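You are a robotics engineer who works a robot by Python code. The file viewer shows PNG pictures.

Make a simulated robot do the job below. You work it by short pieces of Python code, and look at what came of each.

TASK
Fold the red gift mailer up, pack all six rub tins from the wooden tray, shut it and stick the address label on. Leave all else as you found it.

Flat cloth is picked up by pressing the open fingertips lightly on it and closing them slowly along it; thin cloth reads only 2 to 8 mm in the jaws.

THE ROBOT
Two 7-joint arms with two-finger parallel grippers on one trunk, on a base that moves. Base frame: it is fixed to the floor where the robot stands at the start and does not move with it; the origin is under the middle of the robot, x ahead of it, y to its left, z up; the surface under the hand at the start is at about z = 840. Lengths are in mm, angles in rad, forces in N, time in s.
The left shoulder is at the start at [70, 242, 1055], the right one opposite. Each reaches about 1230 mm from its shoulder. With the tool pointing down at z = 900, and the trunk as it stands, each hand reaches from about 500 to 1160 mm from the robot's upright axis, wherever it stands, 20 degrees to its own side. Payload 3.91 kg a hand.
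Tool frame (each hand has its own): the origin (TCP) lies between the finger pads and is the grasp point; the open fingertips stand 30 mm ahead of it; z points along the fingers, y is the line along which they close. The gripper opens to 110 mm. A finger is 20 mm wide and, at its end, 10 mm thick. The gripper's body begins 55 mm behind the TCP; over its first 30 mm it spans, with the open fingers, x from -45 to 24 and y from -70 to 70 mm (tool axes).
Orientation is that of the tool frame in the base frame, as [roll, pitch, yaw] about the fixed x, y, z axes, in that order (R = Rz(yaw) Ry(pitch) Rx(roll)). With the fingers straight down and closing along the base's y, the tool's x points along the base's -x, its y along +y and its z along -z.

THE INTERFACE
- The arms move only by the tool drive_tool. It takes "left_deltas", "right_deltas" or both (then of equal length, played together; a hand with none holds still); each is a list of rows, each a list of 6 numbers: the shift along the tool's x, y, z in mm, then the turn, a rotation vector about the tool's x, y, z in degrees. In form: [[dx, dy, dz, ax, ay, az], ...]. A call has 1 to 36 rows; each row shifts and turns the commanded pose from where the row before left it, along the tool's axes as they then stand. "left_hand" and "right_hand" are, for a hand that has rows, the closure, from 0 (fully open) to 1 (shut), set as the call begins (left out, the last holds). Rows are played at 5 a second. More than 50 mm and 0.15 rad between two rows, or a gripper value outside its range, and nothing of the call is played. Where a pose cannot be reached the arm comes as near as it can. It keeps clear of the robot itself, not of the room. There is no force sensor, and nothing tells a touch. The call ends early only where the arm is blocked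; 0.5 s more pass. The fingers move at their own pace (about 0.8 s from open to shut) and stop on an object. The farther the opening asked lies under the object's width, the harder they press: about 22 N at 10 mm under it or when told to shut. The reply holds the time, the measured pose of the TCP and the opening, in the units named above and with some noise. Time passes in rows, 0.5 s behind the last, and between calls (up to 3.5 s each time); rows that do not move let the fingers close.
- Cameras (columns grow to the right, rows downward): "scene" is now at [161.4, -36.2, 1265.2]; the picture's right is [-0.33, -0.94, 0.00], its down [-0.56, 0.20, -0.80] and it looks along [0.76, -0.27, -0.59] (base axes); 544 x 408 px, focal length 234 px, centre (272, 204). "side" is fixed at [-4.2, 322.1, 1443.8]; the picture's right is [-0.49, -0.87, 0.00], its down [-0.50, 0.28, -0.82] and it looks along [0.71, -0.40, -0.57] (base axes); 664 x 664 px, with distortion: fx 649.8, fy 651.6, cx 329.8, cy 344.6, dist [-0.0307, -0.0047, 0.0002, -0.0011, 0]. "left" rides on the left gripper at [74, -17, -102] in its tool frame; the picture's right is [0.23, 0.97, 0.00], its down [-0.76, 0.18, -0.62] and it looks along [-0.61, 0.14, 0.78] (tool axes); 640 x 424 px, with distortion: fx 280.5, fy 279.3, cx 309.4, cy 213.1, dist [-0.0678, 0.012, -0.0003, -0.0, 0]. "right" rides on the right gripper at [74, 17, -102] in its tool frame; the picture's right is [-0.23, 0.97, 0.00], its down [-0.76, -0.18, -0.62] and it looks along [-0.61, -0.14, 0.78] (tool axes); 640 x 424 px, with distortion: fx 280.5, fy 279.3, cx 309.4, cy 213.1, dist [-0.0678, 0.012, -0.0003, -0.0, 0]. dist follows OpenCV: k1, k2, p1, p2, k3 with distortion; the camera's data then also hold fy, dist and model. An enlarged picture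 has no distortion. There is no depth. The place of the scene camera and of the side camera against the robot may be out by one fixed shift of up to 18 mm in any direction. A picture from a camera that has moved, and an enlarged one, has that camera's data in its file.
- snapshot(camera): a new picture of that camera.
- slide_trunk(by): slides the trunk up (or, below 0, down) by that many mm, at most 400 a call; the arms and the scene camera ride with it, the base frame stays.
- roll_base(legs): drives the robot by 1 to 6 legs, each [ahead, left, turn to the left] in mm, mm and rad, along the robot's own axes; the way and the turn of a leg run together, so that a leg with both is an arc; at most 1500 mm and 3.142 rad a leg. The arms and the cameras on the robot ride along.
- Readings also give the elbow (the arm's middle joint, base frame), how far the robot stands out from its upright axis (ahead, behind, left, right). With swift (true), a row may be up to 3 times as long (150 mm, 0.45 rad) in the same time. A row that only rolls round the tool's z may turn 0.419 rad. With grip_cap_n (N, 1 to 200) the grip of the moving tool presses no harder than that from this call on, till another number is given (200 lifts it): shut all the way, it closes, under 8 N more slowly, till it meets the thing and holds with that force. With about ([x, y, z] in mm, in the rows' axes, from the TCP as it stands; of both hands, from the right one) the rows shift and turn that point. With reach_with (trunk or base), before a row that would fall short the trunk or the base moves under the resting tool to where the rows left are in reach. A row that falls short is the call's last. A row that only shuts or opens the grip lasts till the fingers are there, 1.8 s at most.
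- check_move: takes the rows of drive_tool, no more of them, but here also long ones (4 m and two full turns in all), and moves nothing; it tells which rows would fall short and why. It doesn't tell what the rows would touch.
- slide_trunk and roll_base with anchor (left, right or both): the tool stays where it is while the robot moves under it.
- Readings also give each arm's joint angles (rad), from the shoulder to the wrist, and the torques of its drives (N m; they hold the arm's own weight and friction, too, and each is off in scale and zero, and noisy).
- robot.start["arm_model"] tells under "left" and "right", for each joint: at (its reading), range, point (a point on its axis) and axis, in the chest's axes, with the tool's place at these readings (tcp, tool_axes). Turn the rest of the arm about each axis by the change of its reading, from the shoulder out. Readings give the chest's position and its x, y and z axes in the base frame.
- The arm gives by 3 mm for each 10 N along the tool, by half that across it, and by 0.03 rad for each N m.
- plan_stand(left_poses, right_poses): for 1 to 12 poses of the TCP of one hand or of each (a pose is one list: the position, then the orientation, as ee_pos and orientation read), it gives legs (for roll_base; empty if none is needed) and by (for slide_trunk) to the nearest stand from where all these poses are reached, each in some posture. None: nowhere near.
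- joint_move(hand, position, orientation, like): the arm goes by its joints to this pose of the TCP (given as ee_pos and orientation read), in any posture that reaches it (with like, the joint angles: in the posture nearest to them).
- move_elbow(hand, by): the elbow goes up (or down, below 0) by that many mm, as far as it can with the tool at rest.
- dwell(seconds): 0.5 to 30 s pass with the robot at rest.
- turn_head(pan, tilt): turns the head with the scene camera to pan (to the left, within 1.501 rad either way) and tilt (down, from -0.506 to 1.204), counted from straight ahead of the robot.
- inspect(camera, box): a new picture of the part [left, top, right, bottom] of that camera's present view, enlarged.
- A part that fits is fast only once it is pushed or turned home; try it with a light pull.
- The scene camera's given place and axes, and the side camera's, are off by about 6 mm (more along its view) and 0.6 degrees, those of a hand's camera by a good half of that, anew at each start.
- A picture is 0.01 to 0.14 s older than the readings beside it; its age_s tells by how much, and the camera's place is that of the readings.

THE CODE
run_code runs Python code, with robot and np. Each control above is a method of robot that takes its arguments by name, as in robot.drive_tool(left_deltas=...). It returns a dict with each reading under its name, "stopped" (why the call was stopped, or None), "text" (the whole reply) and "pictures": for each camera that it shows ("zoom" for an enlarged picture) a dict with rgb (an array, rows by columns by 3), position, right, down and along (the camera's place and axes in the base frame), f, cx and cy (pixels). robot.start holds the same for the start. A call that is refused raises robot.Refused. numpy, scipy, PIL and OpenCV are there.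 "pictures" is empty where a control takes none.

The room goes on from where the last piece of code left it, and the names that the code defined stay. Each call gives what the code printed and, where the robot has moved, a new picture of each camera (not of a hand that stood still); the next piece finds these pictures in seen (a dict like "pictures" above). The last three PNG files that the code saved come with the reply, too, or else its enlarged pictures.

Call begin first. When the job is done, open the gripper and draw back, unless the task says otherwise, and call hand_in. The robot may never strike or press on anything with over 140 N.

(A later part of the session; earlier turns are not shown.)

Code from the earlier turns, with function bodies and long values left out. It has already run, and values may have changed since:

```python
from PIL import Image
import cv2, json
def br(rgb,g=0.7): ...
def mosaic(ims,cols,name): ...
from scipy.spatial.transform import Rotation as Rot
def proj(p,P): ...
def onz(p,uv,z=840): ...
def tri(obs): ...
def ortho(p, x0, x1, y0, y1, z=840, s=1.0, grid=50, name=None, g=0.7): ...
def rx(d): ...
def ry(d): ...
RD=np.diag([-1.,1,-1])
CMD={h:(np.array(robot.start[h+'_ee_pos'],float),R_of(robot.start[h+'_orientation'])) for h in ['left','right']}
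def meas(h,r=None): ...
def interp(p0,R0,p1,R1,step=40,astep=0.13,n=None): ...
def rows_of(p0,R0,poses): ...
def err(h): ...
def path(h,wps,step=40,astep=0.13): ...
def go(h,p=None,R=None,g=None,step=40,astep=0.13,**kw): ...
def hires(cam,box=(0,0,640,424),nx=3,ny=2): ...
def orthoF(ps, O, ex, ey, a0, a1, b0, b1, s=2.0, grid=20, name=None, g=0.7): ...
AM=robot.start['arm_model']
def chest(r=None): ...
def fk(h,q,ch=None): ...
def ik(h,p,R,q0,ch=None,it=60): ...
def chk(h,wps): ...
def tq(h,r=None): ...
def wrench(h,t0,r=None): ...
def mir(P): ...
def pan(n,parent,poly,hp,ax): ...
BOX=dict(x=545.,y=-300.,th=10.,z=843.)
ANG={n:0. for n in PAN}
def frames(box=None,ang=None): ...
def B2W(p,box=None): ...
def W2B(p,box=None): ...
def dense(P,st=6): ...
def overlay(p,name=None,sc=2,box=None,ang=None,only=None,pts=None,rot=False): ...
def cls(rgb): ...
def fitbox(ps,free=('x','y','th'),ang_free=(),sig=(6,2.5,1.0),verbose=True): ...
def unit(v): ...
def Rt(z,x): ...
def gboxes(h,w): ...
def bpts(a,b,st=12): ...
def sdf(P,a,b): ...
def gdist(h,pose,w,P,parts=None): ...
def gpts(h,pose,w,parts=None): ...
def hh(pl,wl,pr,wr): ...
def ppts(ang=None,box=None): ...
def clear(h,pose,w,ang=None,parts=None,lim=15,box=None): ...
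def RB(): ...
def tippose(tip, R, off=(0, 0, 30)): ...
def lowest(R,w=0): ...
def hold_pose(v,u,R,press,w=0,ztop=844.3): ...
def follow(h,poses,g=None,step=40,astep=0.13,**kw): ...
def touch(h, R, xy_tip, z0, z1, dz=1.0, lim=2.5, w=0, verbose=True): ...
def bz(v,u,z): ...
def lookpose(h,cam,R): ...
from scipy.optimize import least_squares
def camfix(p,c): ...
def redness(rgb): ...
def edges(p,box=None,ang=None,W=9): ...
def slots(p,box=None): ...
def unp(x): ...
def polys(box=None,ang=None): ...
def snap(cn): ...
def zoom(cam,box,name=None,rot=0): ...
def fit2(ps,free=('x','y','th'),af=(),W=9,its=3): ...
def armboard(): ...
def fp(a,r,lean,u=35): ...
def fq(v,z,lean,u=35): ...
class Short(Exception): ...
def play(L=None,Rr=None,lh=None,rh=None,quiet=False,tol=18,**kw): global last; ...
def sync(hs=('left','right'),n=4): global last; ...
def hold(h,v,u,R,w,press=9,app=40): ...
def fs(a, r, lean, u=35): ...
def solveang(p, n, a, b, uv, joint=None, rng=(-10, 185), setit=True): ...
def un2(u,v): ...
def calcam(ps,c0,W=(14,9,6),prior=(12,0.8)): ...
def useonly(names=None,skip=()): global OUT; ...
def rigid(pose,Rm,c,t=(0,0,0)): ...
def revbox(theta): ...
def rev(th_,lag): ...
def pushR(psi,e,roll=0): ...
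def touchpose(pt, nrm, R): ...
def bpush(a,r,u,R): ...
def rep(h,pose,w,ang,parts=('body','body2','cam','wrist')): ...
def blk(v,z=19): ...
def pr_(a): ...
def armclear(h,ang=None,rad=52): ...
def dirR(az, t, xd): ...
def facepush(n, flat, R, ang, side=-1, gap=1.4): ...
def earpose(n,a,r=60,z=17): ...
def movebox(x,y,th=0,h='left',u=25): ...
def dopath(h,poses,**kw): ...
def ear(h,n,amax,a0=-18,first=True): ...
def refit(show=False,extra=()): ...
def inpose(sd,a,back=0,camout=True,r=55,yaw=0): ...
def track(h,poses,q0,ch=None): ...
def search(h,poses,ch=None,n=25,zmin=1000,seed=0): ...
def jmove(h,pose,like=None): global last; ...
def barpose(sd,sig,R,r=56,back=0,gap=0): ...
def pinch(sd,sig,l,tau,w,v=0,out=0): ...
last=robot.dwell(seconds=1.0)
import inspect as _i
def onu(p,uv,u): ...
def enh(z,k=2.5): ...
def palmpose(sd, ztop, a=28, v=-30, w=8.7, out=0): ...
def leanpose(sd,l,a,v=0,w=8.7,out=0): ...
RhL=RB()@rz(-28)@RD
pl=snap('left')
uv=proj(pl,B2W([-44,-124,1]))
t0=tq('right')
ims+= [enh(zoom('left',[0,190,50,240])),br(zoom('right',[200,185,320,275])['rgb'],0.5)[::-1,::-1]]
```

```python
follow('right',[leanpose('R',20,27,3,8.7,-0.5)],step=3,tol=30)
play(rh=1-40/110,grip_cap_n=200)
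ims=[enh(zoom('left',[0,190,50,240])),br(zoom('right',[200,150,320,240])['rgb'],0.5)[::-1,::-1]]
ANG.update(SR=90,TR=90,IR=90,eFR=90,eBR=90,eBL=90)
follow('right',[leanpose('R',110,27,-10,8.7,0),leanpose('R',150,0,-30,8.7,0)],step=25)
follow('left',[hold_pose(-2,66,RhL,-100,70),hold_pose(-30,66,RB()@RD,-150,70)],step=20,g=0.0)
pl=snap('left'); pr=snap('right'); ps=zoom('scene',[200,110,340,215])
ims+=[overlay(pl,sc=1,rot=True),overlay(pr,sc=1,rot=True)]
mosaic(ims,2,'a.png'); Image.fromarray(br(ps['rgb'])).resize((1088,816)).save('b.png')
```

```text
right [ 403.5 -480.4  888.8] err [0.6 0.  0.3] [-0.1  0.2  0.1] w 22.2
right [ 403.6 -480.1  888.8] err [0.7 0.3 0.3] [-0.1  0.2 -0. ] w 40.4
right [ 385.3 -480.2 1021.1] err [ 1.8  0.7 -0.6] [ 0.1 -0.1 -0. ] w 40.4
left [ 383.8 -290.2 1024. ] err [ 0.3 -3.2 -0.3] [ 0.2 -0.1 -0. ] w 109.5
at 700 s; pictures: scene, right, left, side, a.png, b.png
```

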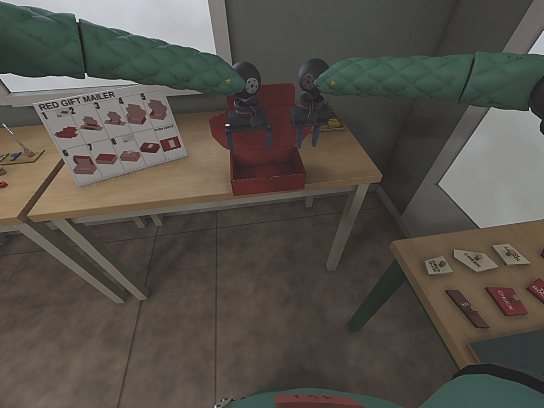

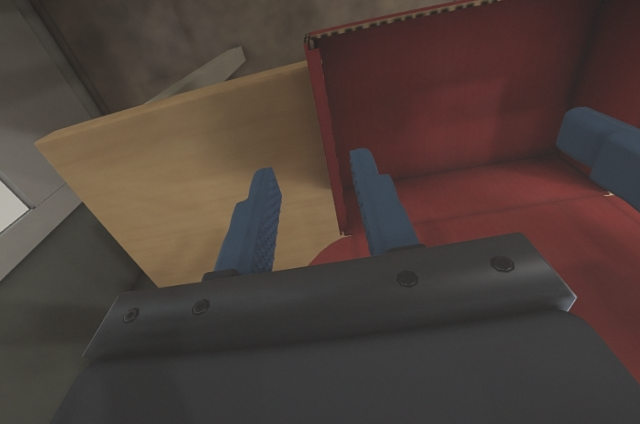

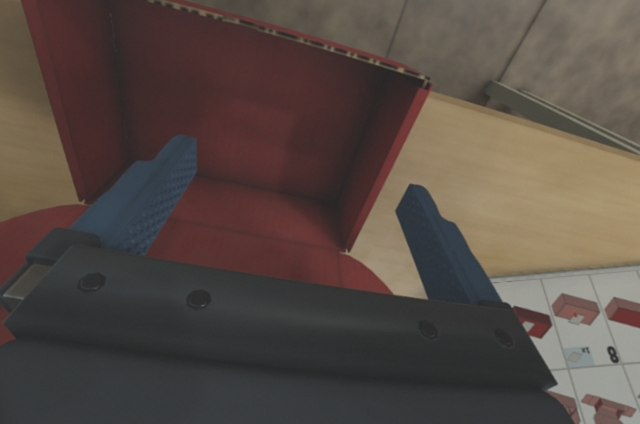

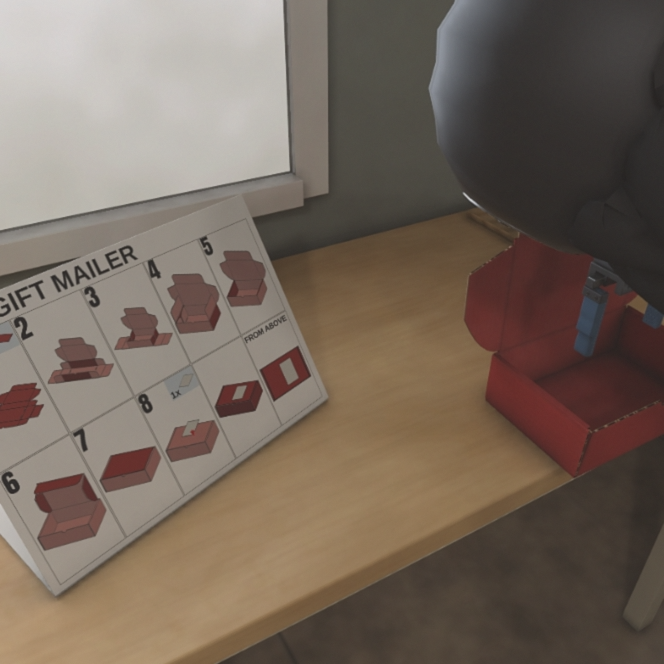

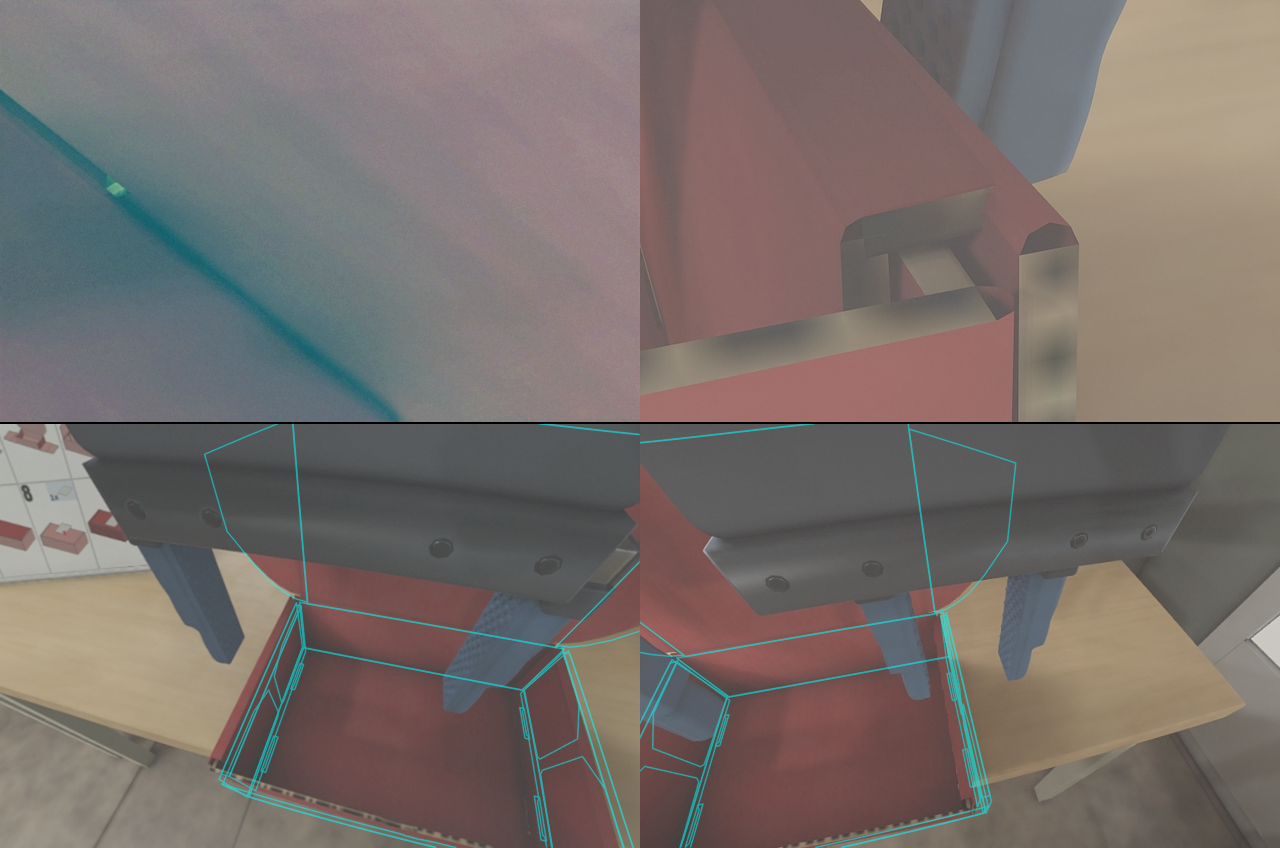

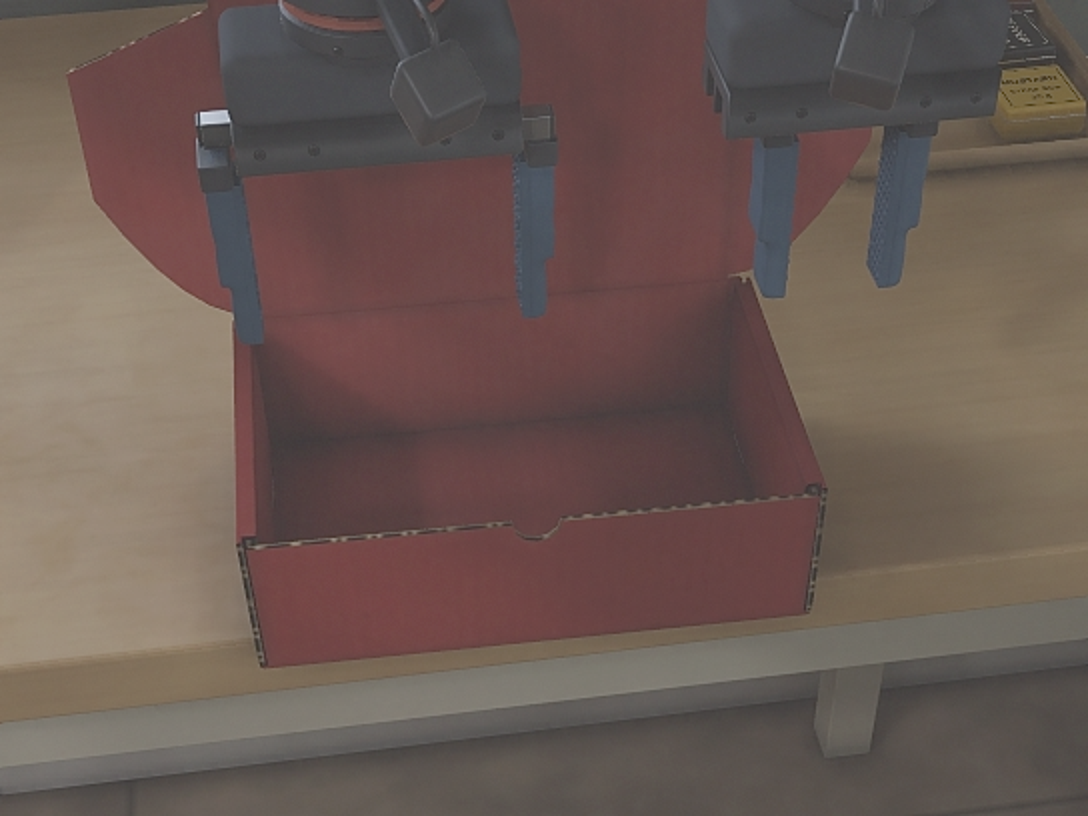

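```python
def fitpts(obs,free=('x','y','th'),af=()):
    # obs: (picture,(u,v) pixel,panel,point in blank coordinates)
    v0=np.array([BOX[k] for k in free]+[ANG[k] for k in af],float)
    def un(v):
        b=dict(BOX); b.update(zip(free,v[:len(free)])); return b,dict(zip(af,v[len(free):]))
    def res(v):
        T=frames(*un(v)); return np.concatenate([proj(p,T[n][0]@np.array(q,float)+T[n][1])-uv for p,uv,n,q in obs])
    r=least_squares(res,v0); b,a=un(r.x)
    BOX.update({k:float(x) for k,x in b.items()}); ANG.update({k:float(x) for k,x in a.items()})
    print({k:round(x,1) for k,x in BOX.items()},{k:round(float(x),1) for k,x in a.items()},np.round(r.fun,1))
fitpts([(pl,(429,85),'base',(-85,130.5,78)),(pl,(347,251),'base',(84,129,79)),(pl,(82,202),'base',(84,-129,79)),
        (pr,(307,37),'base',(-85,-130.5,78)),(pr,(345,235),'base',(84,-129,79)),(pr,(607,194),'base',(84,126,79))])
ANG.update(F=89)
mosaic([overlay(pl,sc=1,rot=True),overlay(pr,sc=1,rot=True)],2,'a.png')
go('right',np.array([300.,-620,1100]),RD)
movebox(470,-330,0)
pl=snap('left'); ps=zoom('scene',[200,100,340,205]); overlay(pl,'b.png',sc=1.5,rot=True); overlay(ps,'c.png',sc=1.5)
```

```text
{'x': 417.0, 'y': -343.2, 'th': -1.8, 'z': 841.8} {} [ 2.5  0.4 -0.4  0.1 -1.8 -3.8  1.   4.2 -2.4 -1.8  1.8 -0.3]
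right [ 301.4 -618.9 1100.1] err [1.4 1.1 0.1] [ 0.1 -0.1  0. ] w 40.4
left [ 333.4 -316.3  896.4] err [ 0.9 -0.8 -1.6] [-0.2  0.1 -0.1] w 3.0
left [ 385.1 -307.   896.9] err [ 0.4 -2.  -1.1] [-0.1  0.  -0.2] w 39.4
at 711 s; pictures: scene, right, left, side, a.png, b.png, c.png
```

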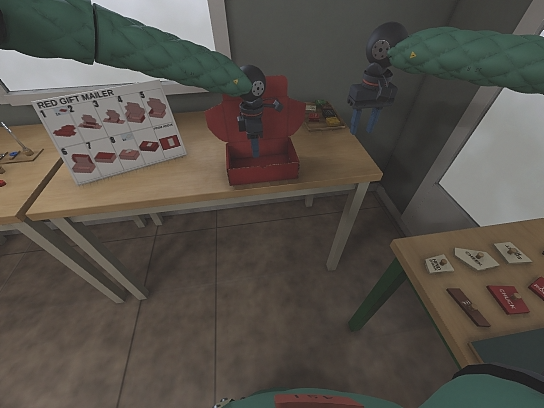

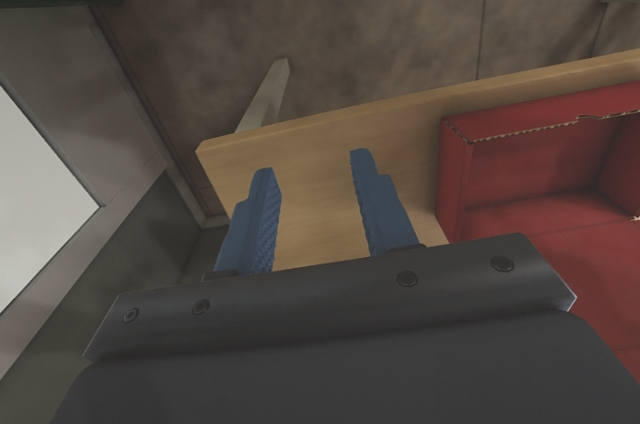

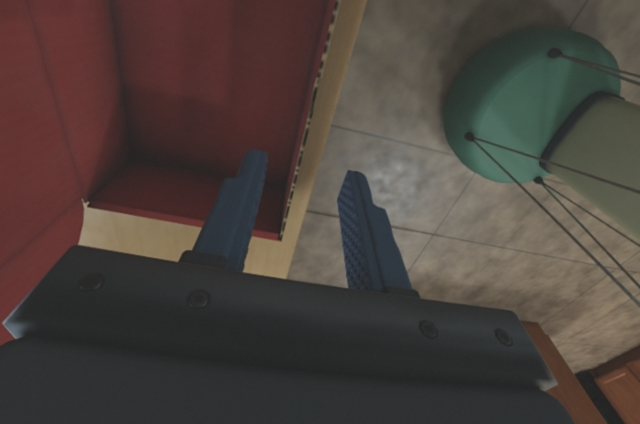

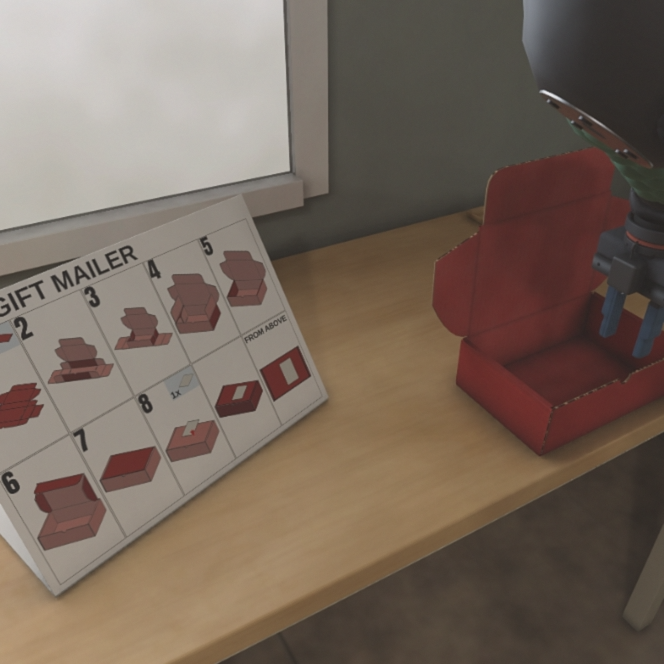

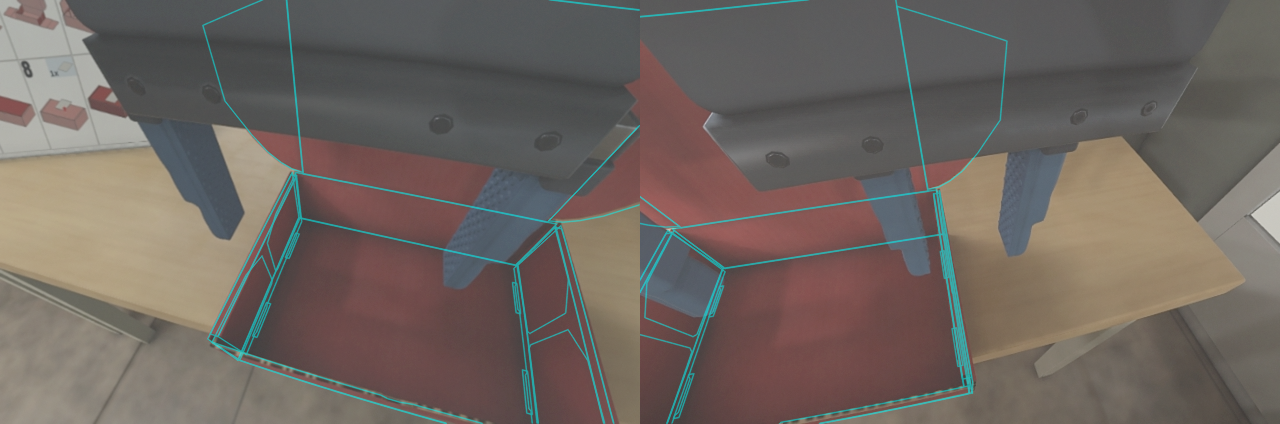

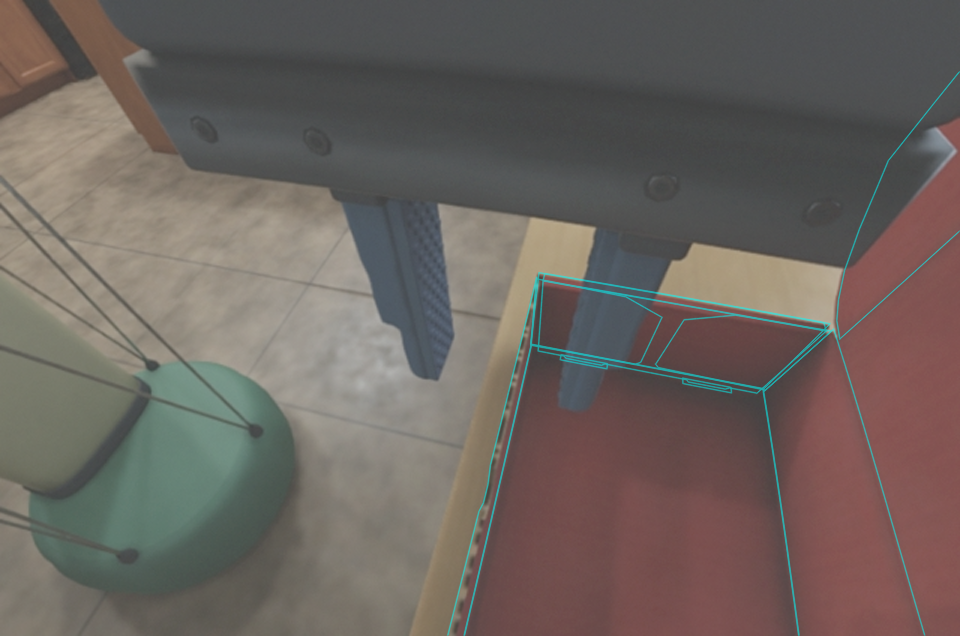

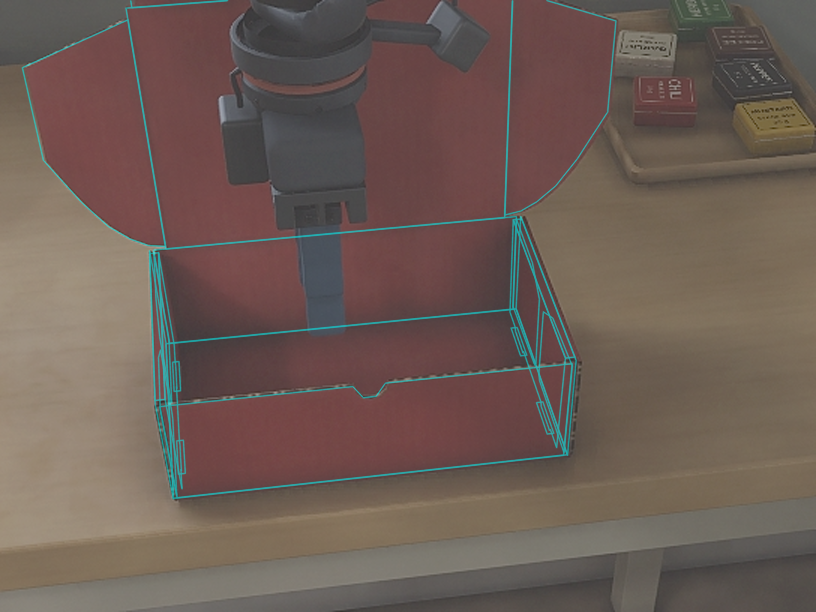

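```python
def P6(pose): return [float(v) for v in pose[0]]+[float(v) for v in Rot.from_matrix(pose[1]).as_euler('xyz')]
Rp=ry(-10)@RD
poses=[tippose(np.array([985.,-725,850]),Rp),tippose(np.array([985.,-725,980]),Rp),tippose(np.array([763.,-728,850]),Rp),
       tippose(B2W([-32,-72,8]),Rp),tippose(B2W([-32,72,8]),Rp),tippose(B2W([30,72,8]),Rp),tippose(B2W([-32,72,130]),Rp)]
r=robot.plan_stand(right_poses=[P6(p) for p in poses]); print(r['text'])
print(last['text'])
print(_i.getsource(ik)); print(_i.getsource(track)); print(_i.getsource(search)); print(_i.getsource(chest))
```

```text
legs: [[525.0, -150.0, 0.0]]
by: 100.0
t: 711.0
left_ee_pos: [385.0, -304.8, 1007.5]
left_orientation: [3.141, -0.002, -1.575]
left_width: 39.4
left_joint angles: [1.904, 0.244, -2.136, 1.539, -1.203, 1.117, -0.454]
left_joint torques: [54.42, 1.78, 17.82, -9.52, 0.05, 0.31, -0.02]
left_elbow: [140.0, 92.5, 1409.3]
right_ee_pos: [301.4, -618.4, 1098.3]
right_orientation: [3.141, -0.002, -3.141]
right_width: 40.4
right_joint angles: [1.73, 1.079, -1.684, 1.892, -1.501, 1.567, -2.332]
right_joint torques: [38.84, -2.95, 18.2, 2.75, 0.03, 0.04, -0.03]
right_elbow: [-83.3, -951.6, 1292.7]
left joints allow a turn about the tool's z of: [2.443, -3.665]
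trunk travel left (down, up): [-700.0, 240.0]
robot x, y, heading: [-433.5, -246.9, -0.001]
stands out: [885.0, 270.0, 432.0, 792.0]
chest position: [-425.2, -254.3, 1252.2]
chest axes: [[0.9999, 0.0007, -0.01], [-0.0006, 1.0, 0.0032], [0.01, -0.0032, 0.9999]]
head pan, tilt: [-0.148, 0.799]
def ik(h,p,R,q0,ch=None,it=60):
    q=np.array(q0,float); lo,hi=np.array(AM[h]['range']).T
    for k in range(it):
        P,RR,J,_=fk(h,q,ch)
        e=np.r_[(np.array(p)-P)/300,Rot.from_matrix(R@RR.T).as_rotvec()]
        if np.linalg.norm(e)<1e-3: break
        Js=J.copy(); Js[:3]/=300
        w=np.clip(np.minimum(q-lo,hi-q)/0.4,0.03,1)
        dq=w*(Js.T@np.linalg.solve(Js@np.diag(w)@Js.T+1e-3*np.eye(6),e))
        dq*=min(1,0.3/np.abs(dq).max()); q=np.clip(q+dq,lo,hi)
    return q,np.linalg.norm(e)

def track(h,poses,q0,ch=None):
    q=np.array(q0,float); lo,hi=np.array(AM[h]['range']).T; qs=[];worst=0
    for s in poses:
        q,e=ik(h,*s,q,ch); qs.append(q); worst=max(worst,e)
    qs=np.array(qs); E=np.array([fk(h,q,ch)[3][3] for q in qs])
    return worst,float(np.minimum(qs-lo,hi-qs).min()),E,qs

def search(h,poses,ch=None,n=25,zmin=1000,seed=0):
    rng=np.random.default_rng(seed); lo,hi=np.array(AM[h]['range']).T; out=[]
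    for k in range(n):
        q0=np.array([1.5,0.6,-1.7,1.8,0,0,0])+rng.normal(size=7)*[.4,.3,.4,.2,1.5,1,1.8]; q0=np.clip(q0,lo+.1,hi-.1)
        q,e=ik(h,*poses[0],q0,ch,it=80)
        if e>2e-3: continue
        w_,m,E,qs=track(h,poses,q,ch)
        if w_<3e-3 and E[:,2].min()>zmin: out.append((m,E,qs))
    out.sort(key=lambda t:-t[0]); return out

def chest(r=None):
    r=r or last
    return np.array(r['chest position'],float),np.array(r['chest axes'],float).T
at 711 s; pictures: scene, side
```

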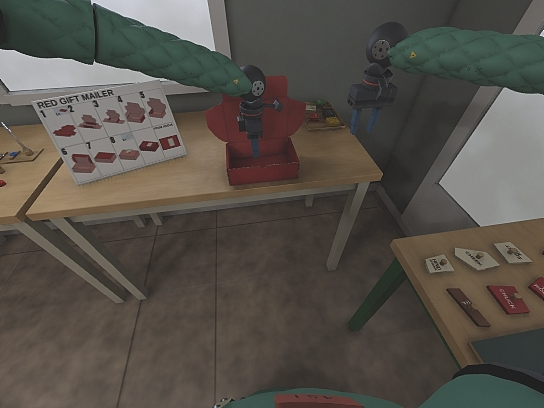

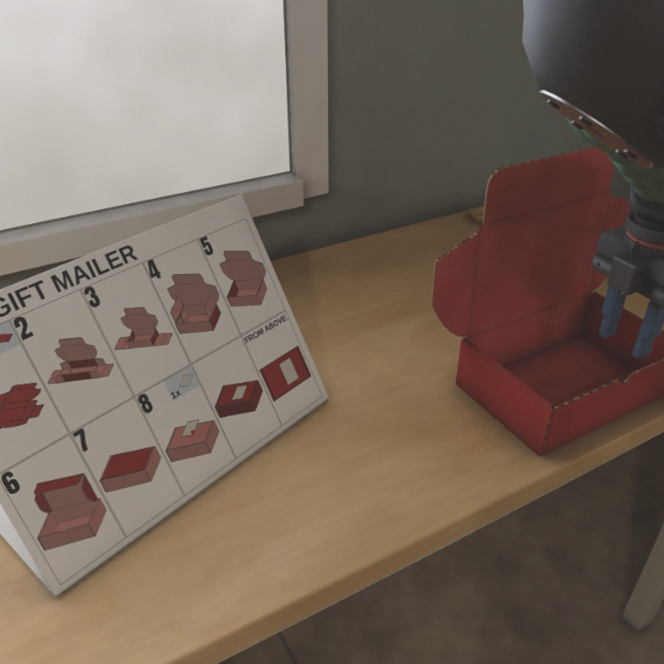

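```python
print(np.round(AM['right']['range'],2).tolist())
def seqposes(ps,step=60):
    out=[ps[0]]
    for a,b in zip(ps[:-1],ps[1:]):
        n=max(1,int(np.ceil(max(np.linalg.norm(a[0]-b[0])/step,np.linalg.norm(Rot.from_matrix(b[1]@a[1].T).as_rotvec())/0.25))))
        rv=Rot.from_matrix(b[1]@a[1].T).as_rotvec()
        out+=[(a[0]+(b[0]-a[0])*k/n,Rot.from_rotvec(rv*k/n).as_matrix()@a[1]) for k in range(1,n+1)]
    return out
tour=seqposes([tippose(np.array([600.,-700,990]),Rp),tippose(np.array([985.,-725,930]),Rp),tippose(np.array([985.,-725,850]),Rp),tippose(np.array([763.,-728,850]),Rp),tippose(np.array([438.,-640,980]),Rp),tippose(B2W([-32,72,130]),Rp),tippose(B2W([-32,72,8]),Rp),tippose(B2W([-32,-72,8]),Rp)])
q0=last['right_joint angles']
for bx,by in [(0,-190),(0,-280),(40,-280),(40,-200),(-30,-280),(40,-350),(-30,-350)]:
    for cz in (1150,1252):
        ch=(np.array([bx+8.,by-7,cz]),np.eye(3))
        w_,m,E,qs=track('right',tour,q0,ch)
        print(bx,by,cz,round(w_,3),round(m,2),'q4',np.round([qs[:,3].min(),qs[:,3].max()],2),'elbow',np.round(E.min(0)),np.round(E.max(0)))
```

```text
[[-1.15, 2.97], [-0.4, 2.57], [-2.57, 2.57], [0.03, 2.51], [-2.86, 2.86], [-2.01, 2.01], [-3.0, 3.0]]
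0 -190 1150 0.249 0.0 q4 [1.09 2.51] elbow [  36. -981. 1138.] [ 526. -731. 1254.]
0 -190 1252 0.245 0.0 q4 [1.03 2.51] elbow [  36. -981. 1177.] [ 522. -732. 1261.]
0 -280 1150 0.249 0.0 q4 [1.19 2.51] elbow [  137. -1067.  1139.] [ 579. -711. 1265.]
0 -280 1252 0.249 0.0 q4 [1.13 2.51] elbow [  140. -1066.  1172.] [ 576. -716. 1262.]
40 -280 1150 0.415 0.0 q4 [1.33 2.51] elbow [  135. -1070.  1143.] [ 626. -680. 1298.]
40 -280 1252 0.422 0.0 q4 [1.27 2.51] elbow [  136. -1070.  1180.] [ 624. -693. 1272.]
40 -200 1150 0.413 0.0 q4 [1.25 2.51] elbow [  42. -991. 1134.] [ 585. -703. 1288.]
40 -200 1252 0.417 0.0 q4 [1.2  2.51] elbow [  39. -991. 1185.] [ 581. -710. 1274.]
-30 -280 1150 0.126 0.0 q4 [1.07 2.51] elbow [  133. -1063.  1135.] [ 544. -727. 1246.]
-30 -280 1252 0.121 0.0 q4 [1.01 2.51] elbow [  136. -1062.  1168.] [ 540. -729. 1259.]
40 -350 1150 0.412 0.0 q4 [1.37 2.51] elbow [  239. -1124.  1143.] [ 643. -669. 1296.]
40 -350 1252 0.421 0.0 q4 [1.32 2.51] elbow [  245. -1124.  1175.] [ 643. -684. 1268.]
-30 -350 1150 0.124 0.0 q4 [1.12 2.51] elbow [  221. -1108.  1135.] [ 568. -717. 1249.]
-30 -350 1252 0.12 0.0 q4 [1.06 2.51] elbow [  228. -1107.  1167.] [ 566. -721. 1262.]
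at 711 s; pictures: none, as the robot has not moved
```

```python
tour=seqposes([tippose(np.array([600.,-700,990]),Rp),tippose(np.array([985.,-725,930]),Rp),tippose(np.array([985.,-725,850]),Rp),tippose(np.array([763.,-728,850]),Rp),tippose(np.array([460.,-640,980]),Rp),tippose(B2W([-32,72,130]),Rp),tippose(B2W([-32,72,8]),Rp),tippose(B2W([-32,-72,8]),Rp)])
for bx,by in [(-60,-190),(-60,-260),(-80,-260),(-100,-260),(-120,-260),(-100,-190),(-60,-100),(-100,-330)]:
    for cz in (1150,1252,1350):
        ch=(np.array([bx+8.,by-7,cz]),np.eye(3))
        w_,m,E,qs=track('right',tour,q0,ch)
        print(bx,by,cz,round(w_,3),round(m,2),'q4',np.round([qs[:,3].min(),qs[:,3].max()],2),'q6',np.round([qs[:,5].min(),qs[:,5].max()],2),'elbow',np.round(E.min(0)),np.round(E.max(0)))
```

```text
-60 -190 1150 0.004 0.0 q4 [0.82 2.5 ] q6 [1.26 1.55] elbow [  56. -979. 1121.] [ 452. -751. 1209.]
-60 -190 1252 0.04 0.0 q4 [0.74 2.49] q6 [1.14 1.57] elbow [  57. -979. 1140.] [ 457. -734. 1258.]
-60 -190 1350 0.119 0.0 q4 [0.58 2.44] q6 [1.03 1.56] elbow [  76. -977. 1159.] [ 467. -695. 1336.]
-60 -260 1150 0.001 0.03 q4 [0.92 2.49] q6 [1.26 1.52] elbow [  121. -1039.  1130.] [ 499. -741. 1231.]
-60 -260 1252 0.001 0.03 q4 [0.84 2.48] q6 [1.12 1.52] elbow [  124. -1039.  1169.] [ 497. -739. 1259.]
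-60 -260 1350 0.001 0.02 q4 [0.69 2.43] q6 [0.98 1.48] elbow [  144. -1034.  1197.] [ 490. -735. 1334.]
-80 -260 1150 0.001 0.07 q4 [0.81 2.44] q6 [1.26 1.52] elbow [  116. -1036.  1126.] [ 477. -744. 1230.]
-80 -260 1252 0.001 0.03 q4 [0.72 2.44] q6 [1.12 1.5 ] elbow [  120. -1035.  1176.] [ 475. -741. 1260.]
-80 -260 1350 0.055 0.0 q4 [0.55 2.39] q6 [1.04 1.54] elbow [  133. -1031.  1167.] [ 467. -725. 1333.]
-100 -260 1150 0.0 0.0 q4 [0.68 2.4 ] q6 [1.25 1.5 ] elbow [  110. -1032.  1121.] [ 457. -746. 1237.]
-100 -260 1252 0.043 0.0 q4 [0.58 2.4 ] q6 [1.16 1.55] elbow [  114. -1031.  1148.] [ 455. -732. 1261.]
-100 -260 1350 0.15 0.0 q4 [0.38 2.35] q6 [1.06 1.55] elbow [  126. -1027.  1162.] [ 463. -680. 1333.]
-120 -260 1150 0.071 0.0 q4 [0.53 2.36] q6 [1.29 1.57] elbow [  106. -1028.  1111.] [ 447. -720. 1197.]
-120 -260 1252 0.134 0.0 q4 [0.41 2.36] q6 [1.17 1.56] elbow [  108. -1027.  1143.] [ 452. -688. 1261.]
-120 -260 1350 0.277 0.0 q4 [0.3  2.31] q6 [1.07 1.54] elbow [  119. -1022.  1161.] [ 454. -660. 1332.]
-100 -190 1150 0.128 0.0 q4 [0.57 2.42] q6 [1.29 1.59] elbow [  51. -975. 1111.] [ 447. -692. 1184.]
-100 -190 1252 0.186 0.0 q4 [0.45 2.41] q6 [1.18 1.59] elbow [  52. -975. 1126.] [ 454. -663. 1258.]
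-100 -190 1350 0.316 0.0 q4 [0.35 2.36] q6 [1.03 1.5 ] elbow [  69. -971. 1177.] [ 458. -636. 1335.]
-60 -100 1150 0.186 0.0 q4 [0.64 2.51] q6 [1.27 1.58] elbow [  -9. -891. 1110.] [ 449. -663. 1179.]
-60 -100 1252 0.236 0.0 q4 [0.54 2.5 ] q6 [1.14 1.55] elbow [  -8. -891. 1142.] [ 458. -639. 1257.]
-60 -100 1350 0.333 0.0 q4 [0.36 2.44] q6 [0.99 1.47] elbow [  15. -891. 1194.] [ 470. -595. 1345.]
-100 -330 1150 0.001 0.12 q4 [0.77 2.39] q6 [1.27 1.51] elbow [  179. -1078.  1124.] [ 486. -742. 1232.]
-100 -330 1252 0.001 0.08 q4 [0.68 2.39] q6 [1.14 1.5 ] elbow [  185. -1076.  1174.] [ 484. -740. 1263.]
-100 -330 1350 0.021 0.0 q4 [0.48 2.34] q6 [1.05 1.53] elbow [  194. -1071.  1175.] [ 471. -741. 1331.]
at 711 s; pictures: none, as the robot has not moved
```

```python
ps=snap('scene')
for uv in [(385,194),(400,212),(425,232),(350,196)]: print(uv,np.round(onz(ps,uv,0)))
follow('left',[(np.array([300.,-280,1150]),CMD['left'][1]),(np.array([150.,-50,1200]),RD),(np.array([40.,90,1200]),RD)],g=0.5)
go('right',np.array([230.,-690,1080]),RD,g=0.0)
print(last['left_elbow'],last['right_elbow'],last['text'].split('stands out')[1][:40])
```

```text
(385, 194) [  998. -1445.     0.]
(400, 212) [  785. -1465.     0.]
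(425, 232) [  570. -1546.     0.]
(350, 196) [ 1025. -1136.     0.]
left [  38.5   89.7 1199.7] err [-1.5 -0.3 -0.3] [-0.1  0.3  0.3] w 54.9
right [ 228.9 -690.6 1079.3] err [-1.1 -0.6 -0.7] [-0.1  0.1  0.1] w 110.1
[-233.8, 509.4, 1352.2] [-171.5, -996.4, 1280.0] : [724.0, 270.0, 844.0, 834.0]
chest pos
at 718 s; pictures: scene, right, left, side
```

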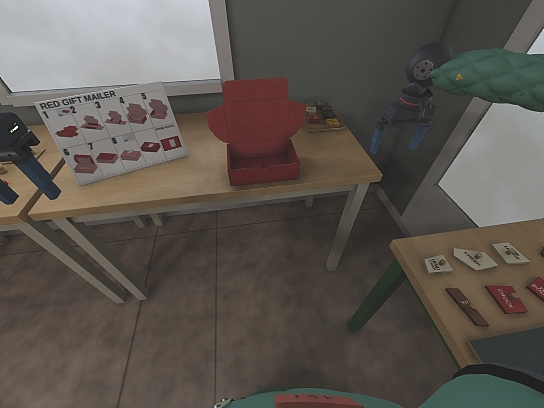

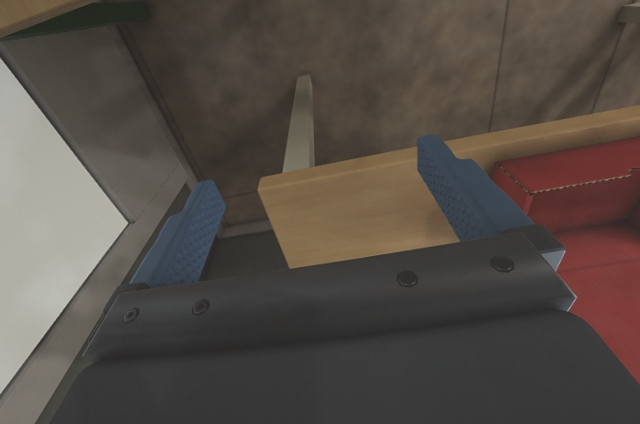

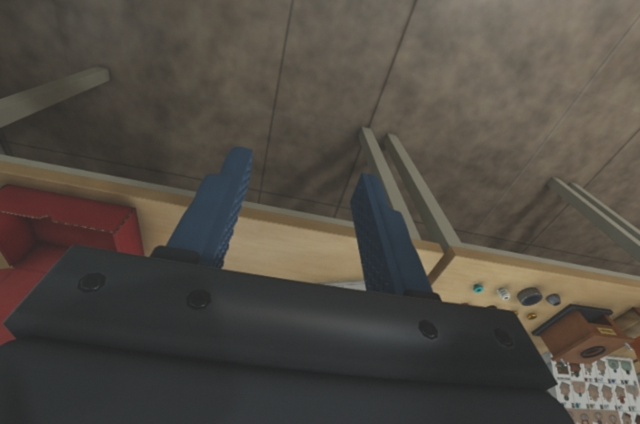

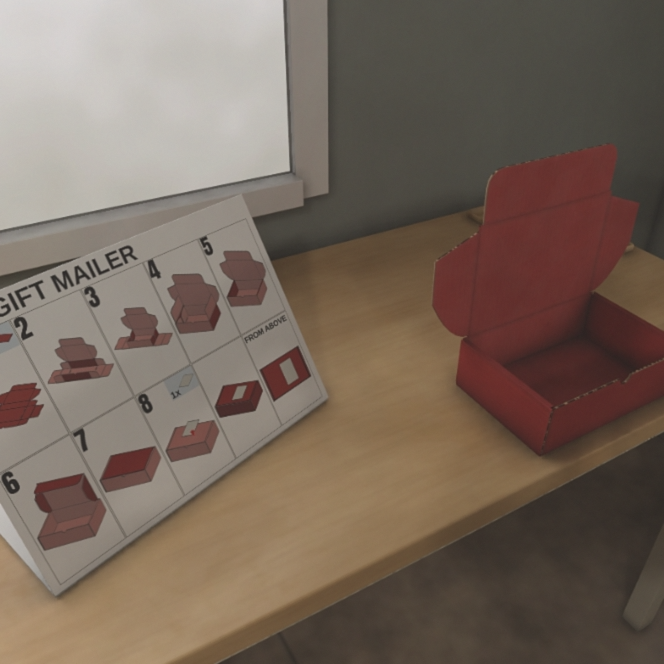

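```python
last=robot.roll_base(legs=[[363,-22,0]]); sync(); print(last['stopped'],last['robot x, y, heading'] if 'robot x, y, heading' in last else [k for k in last])
last=robot.turn_head(pan=-0.42,tilt=0.72)
follow('right',[(np.array([800.,-690,1060]),RD)])
pA=snap('right'); zA=hires('right') if False else None
Image.fromarray(cv2.resize(br(pA['rgb'])[::-1,::-1],None,fx=2,fy=2,interpolation=cv2.INTER_CUBIC)).save('a.png')
```

```text
None [-68.9, -268.8, 0.002]
right [ 802.4 -690.7 1059.2] err [ 2.4 -0.7 -0.8] [-0.1  0.2  0. ] w 110.1
at 727 s; pictures: scene, right, left, side, a.png
```

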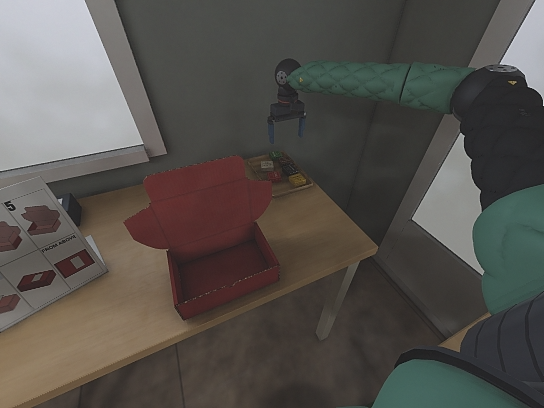

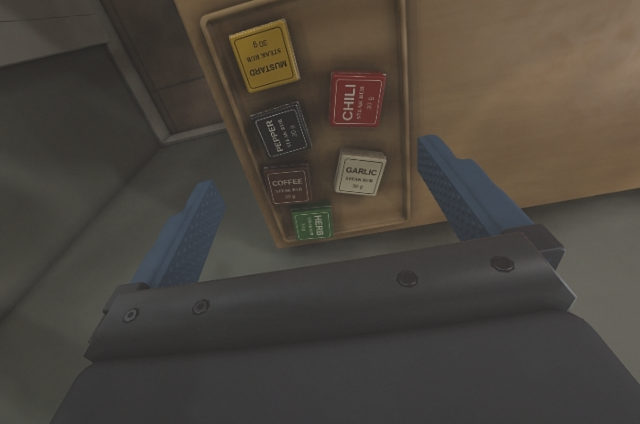

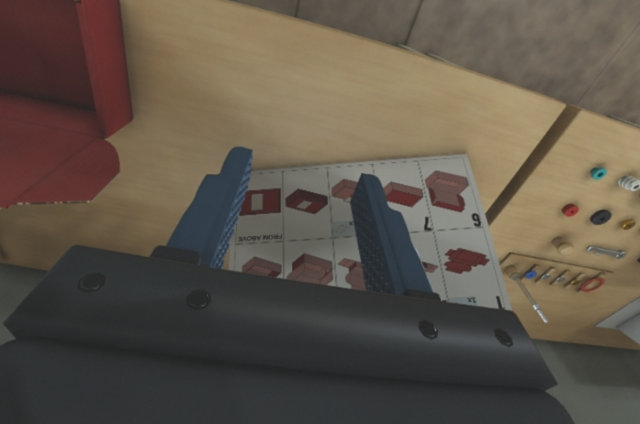

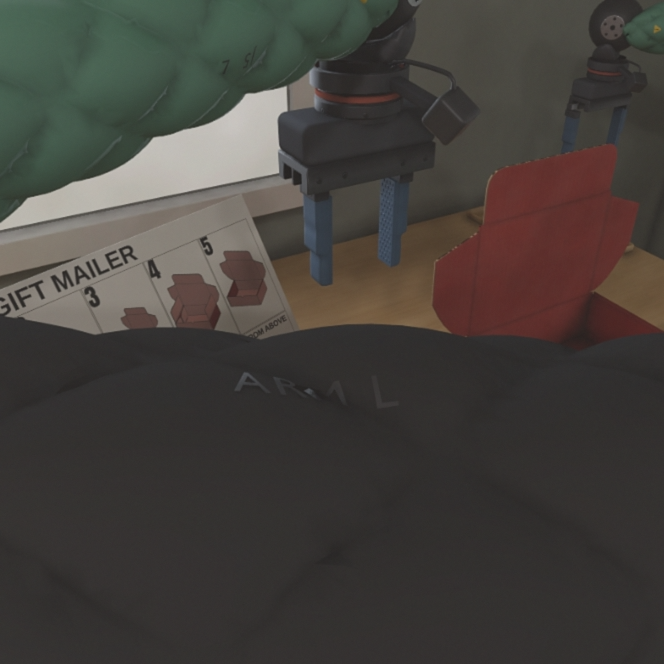

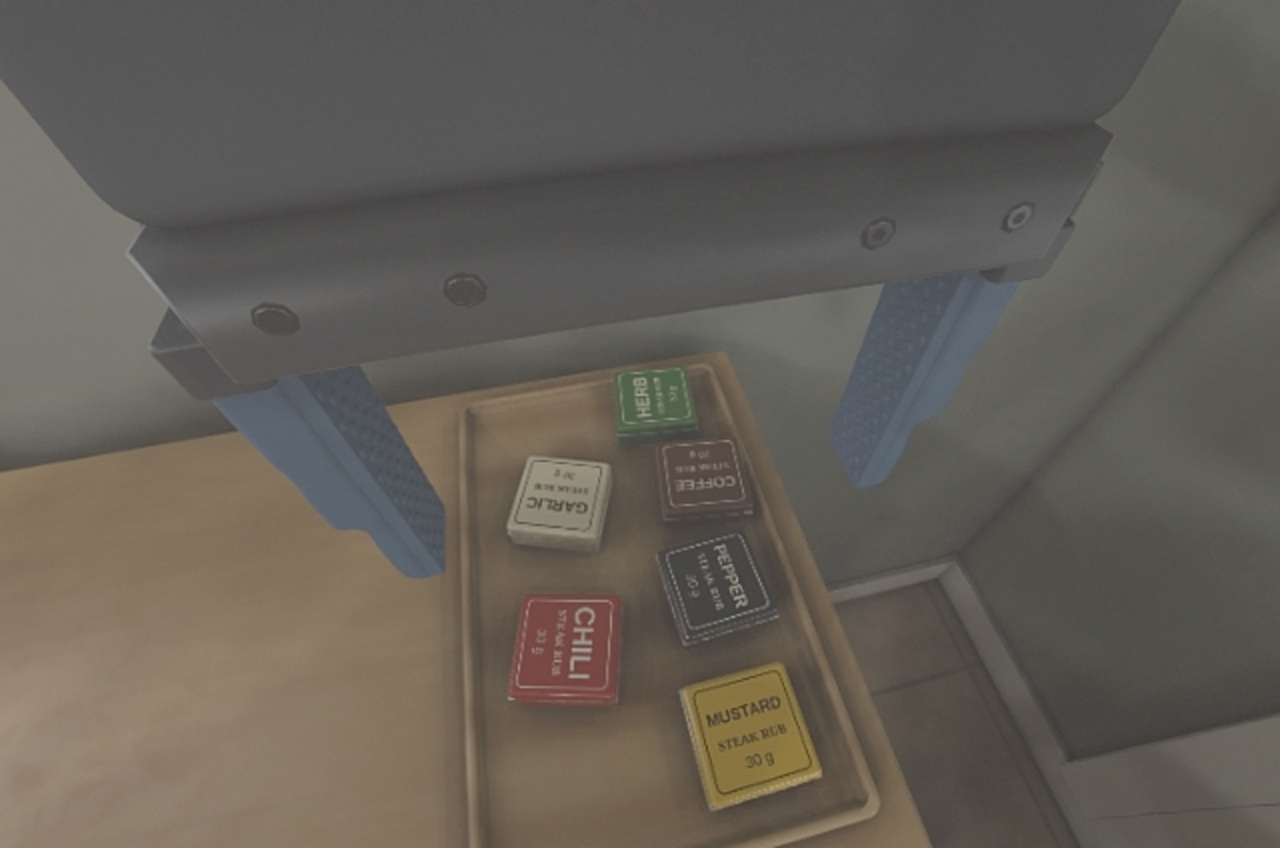

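```python
zA=zoom('right',[190,0,430,250])
follow('right',[(np.array([900.,-660,1020]),RD)])
zB=zoom('right',[120,0,440,220]); pB=snap('right')
best=[]
for z in range(854,880,2):
    a=ortho(zA,880,945,-690,-615,z=z,s=3,grid=0).astype(float).mean(2); b=ortho(zB,880,945,-690,-615,z=z,s=3,grid=0).astype(float).mean(2)
    a=a[40:-40,50:-50]; b=b[40:-40,50:-50]
    (dx,dy),rsp=cv2.phaseCorrelate(a,b); best.append((z,round(np.corrcoef(a.ravel(),b.ravel())[0,1],2),round(dx/3,1),round(dy/3,1)))
print(best)
a=ortho(zA,700,1045,-800,-575,z=866,s=2.8,grid=20); b=ortho(zB,700,1045,-800,-575,z=866,s=2.8,grid=20)
Image.fromarray(np.hstack([a,b])).save('a.png')
```

```text
right [ 898.9 -659.5 1020.3] err [-1.1  0.5  0.3] [-0.1  0.1  0. ] w 110.1
[(854, np.float64(-0.02), 2.7, 5.7), (856, np.float64(-0.0), 2.4, 5.1), (858, np.float64(0.01), 2.2, 4.5), (860, np.float64(0.04), 2.0, 4.0), (862, np.float64(0.07), 1.8, 3.4), (864, np.float64(0.09), 1.6, 2.8), (866, np.float64(0.08), 1.4, 2.3), (868, np.float64(0.09), 1.2, 1.7), (870, np.float64(0.24), 0.9, 1.1), (872, np.float64(0.58), 0.6, 0.3), (874, np.float64(0.83), 0.5, -0.0), (876, np.float64(0.72), 0.3, -0.5), (878, np.float64(0.42), 0.0, -1.2)]
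at 729 s; pictures: scene, right, side, a.png
```

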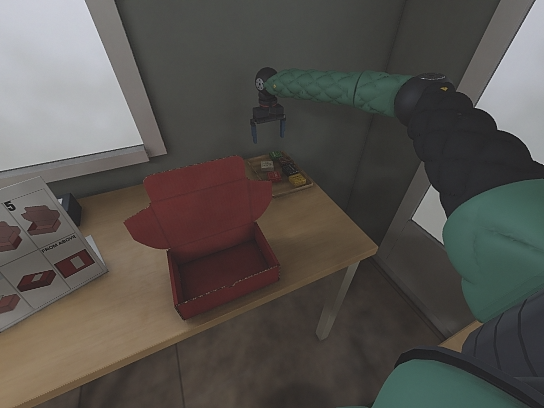

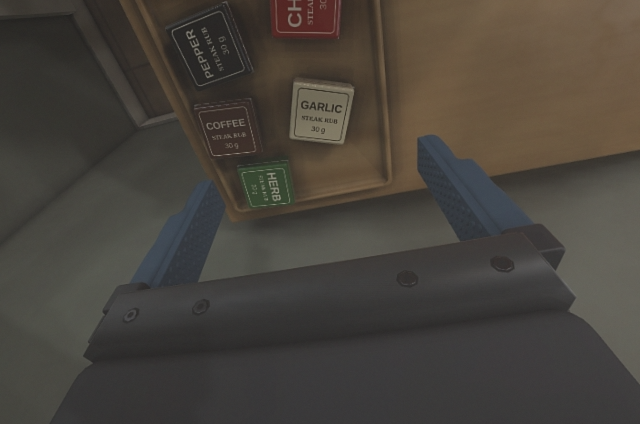

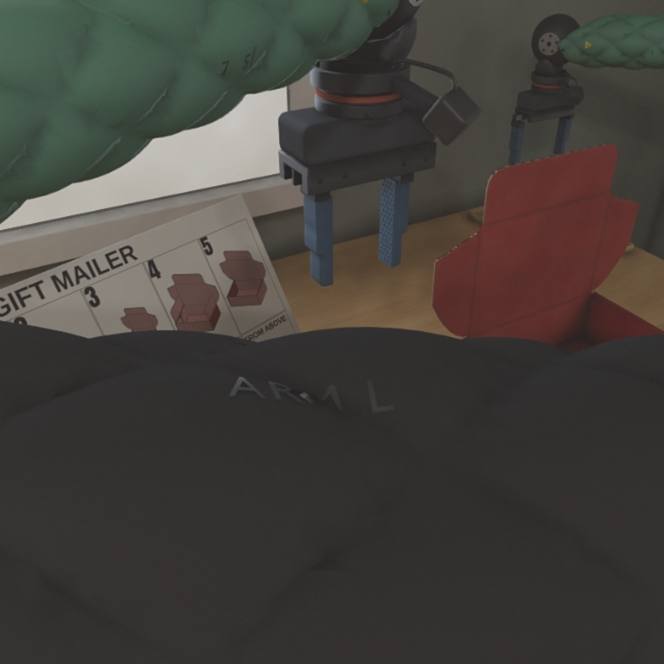

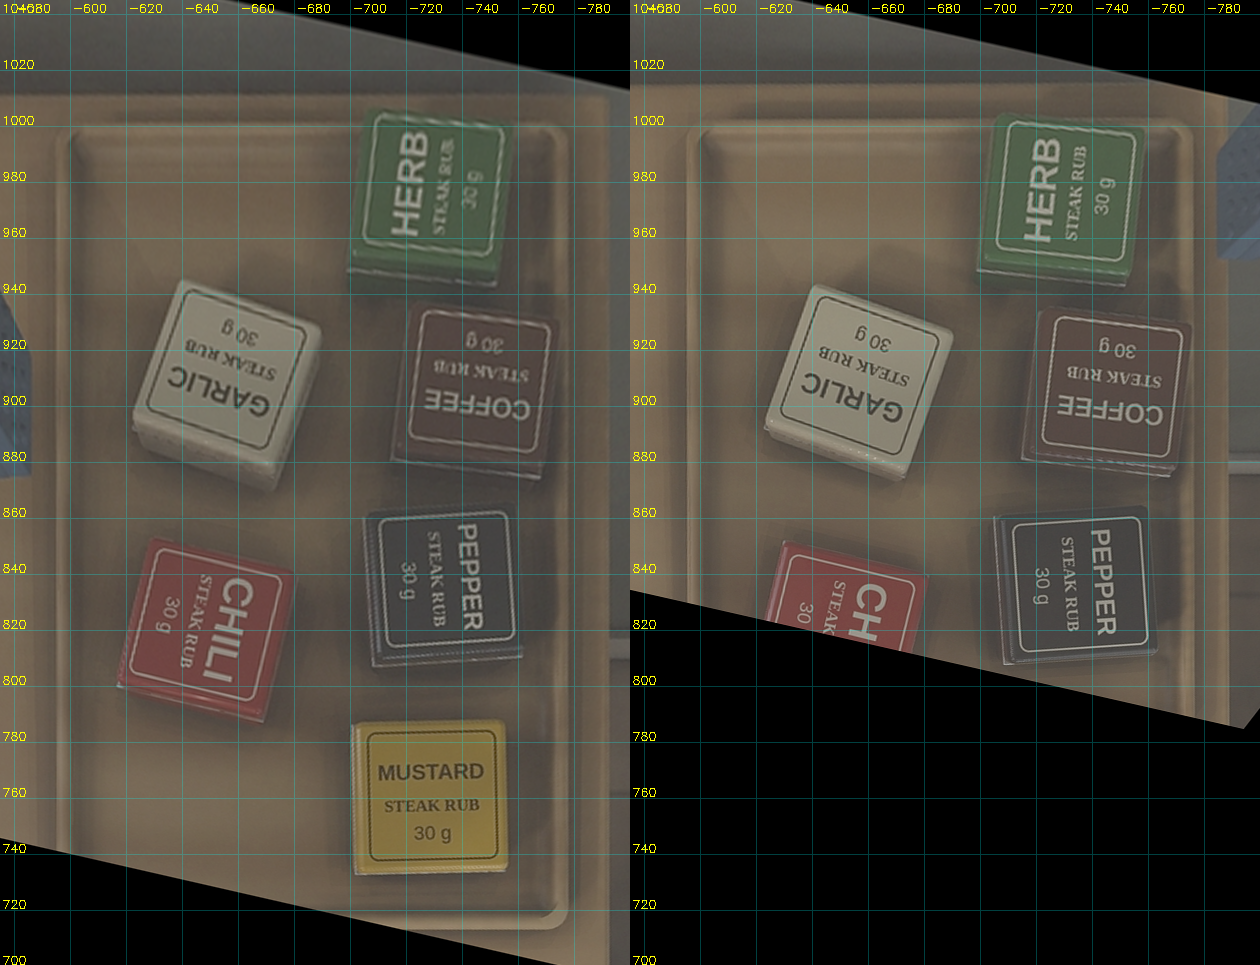

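```python
def o2w(c,r,z0=866): return np.array([1045-r/2.8,-575-c/2.8,z0])
def re_z(p,P,z): o=np.array(p['position']); return o+(P-o)*(z-o[2])/(P[2]-o[2])
raw=dict(mustard=(zA,0,[(368,731),(499,730),(500,859),(370,861)]),pepper=(zA,0,[(380,517),(508,510),(517,640),(387,647)]),
 chili=(zA,0,[(161,546),(287,573),(259,701),(131,673)]),garlic=(zB,630,[(820,293),(944,333),(903,459),(778,417)]),
 coffee=(zB,630,[(1052,317),(1182,329),(1170,458),(1040,446)]),herb=(zB,630,[(1007,120),(1137,133),(1124,262),(994,249)]))
TIN={}
for n,(p,off,cs) in raw.items():
    W=np.array([re_z(p,o2w(c-off,r),874) for c,r in cs]); d=(W[0]-W[3])+(W[1]-W[2]); e=(W[0]-W[1])+(W[3]-W[2])
    yaw=(np.degrees(np.arctan2(d[1],d[0]))+np.degrees(np.arctan2(e[1],e[0]))-90)/2
    TIN[n]=(W.mean(0),yaw); print(n,np.round(W.mean(0),1),round(yaw,1),np.round([np.linalg.norm(d)/2,np.linalg.norm(e)/2],1))
def tri2(a,b): return tri([(zA,proj(zA,o2w(*a))),(zB,proj(zB,o2w(b[0]-630,b[1])))])
print('rim far left',tri2((64,130),(694,126)),'rim far right',tri2((563,132),(1188,126)))
print('table edge/wall',tri2((607,97),(1228,84)))
z1=zoom('right',[280,65,365,155]); z2=zoom('right',[170,90,300,215]); s1=zoom('scene',[240,145,320,200])
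mosaic([br(z1['rgb'])[::-1,::-1],br(z2['rgb'])[::-1,::-1],br(s1['rgb'])],2,'a.png')
```

```text
mustard [ 760.  -728.7  874. ] 0.7 [45.  45.4]
pepper [ 835.4 -733.4  874. ] 3.3 [45.3 44.9]
chili [ 819.8 -650.5  874. ] -12.5 [45.4 45.2]
garlic [ 908.2 -657.2  874. ] -18.3 [45.6 45.4]
coffee [ 904.  -743.7  874. ] -5.3 [44.8 45.2]
herb [ 972.  -727.9  874. ] -5.7 [44.9 45.2]
rim far left (array([1003.8768849 , -596.53118362,  860.23373842]), [np.float64(0.25191800913881207), np.float64(0.2519180091385482)]) rim far right (array([1007.14829584, -779.40122271,  855.68640876]), [np.float64(0.08118723932547713), np.float64(0.081187239325478)])
table edge/wall (array([1030.55733972, -799.97640173,  844.91053167]), [np.float64(0.10940955557450632), np.float64(0.10940955557456868)])
at 729 s; pictures: a.png
```

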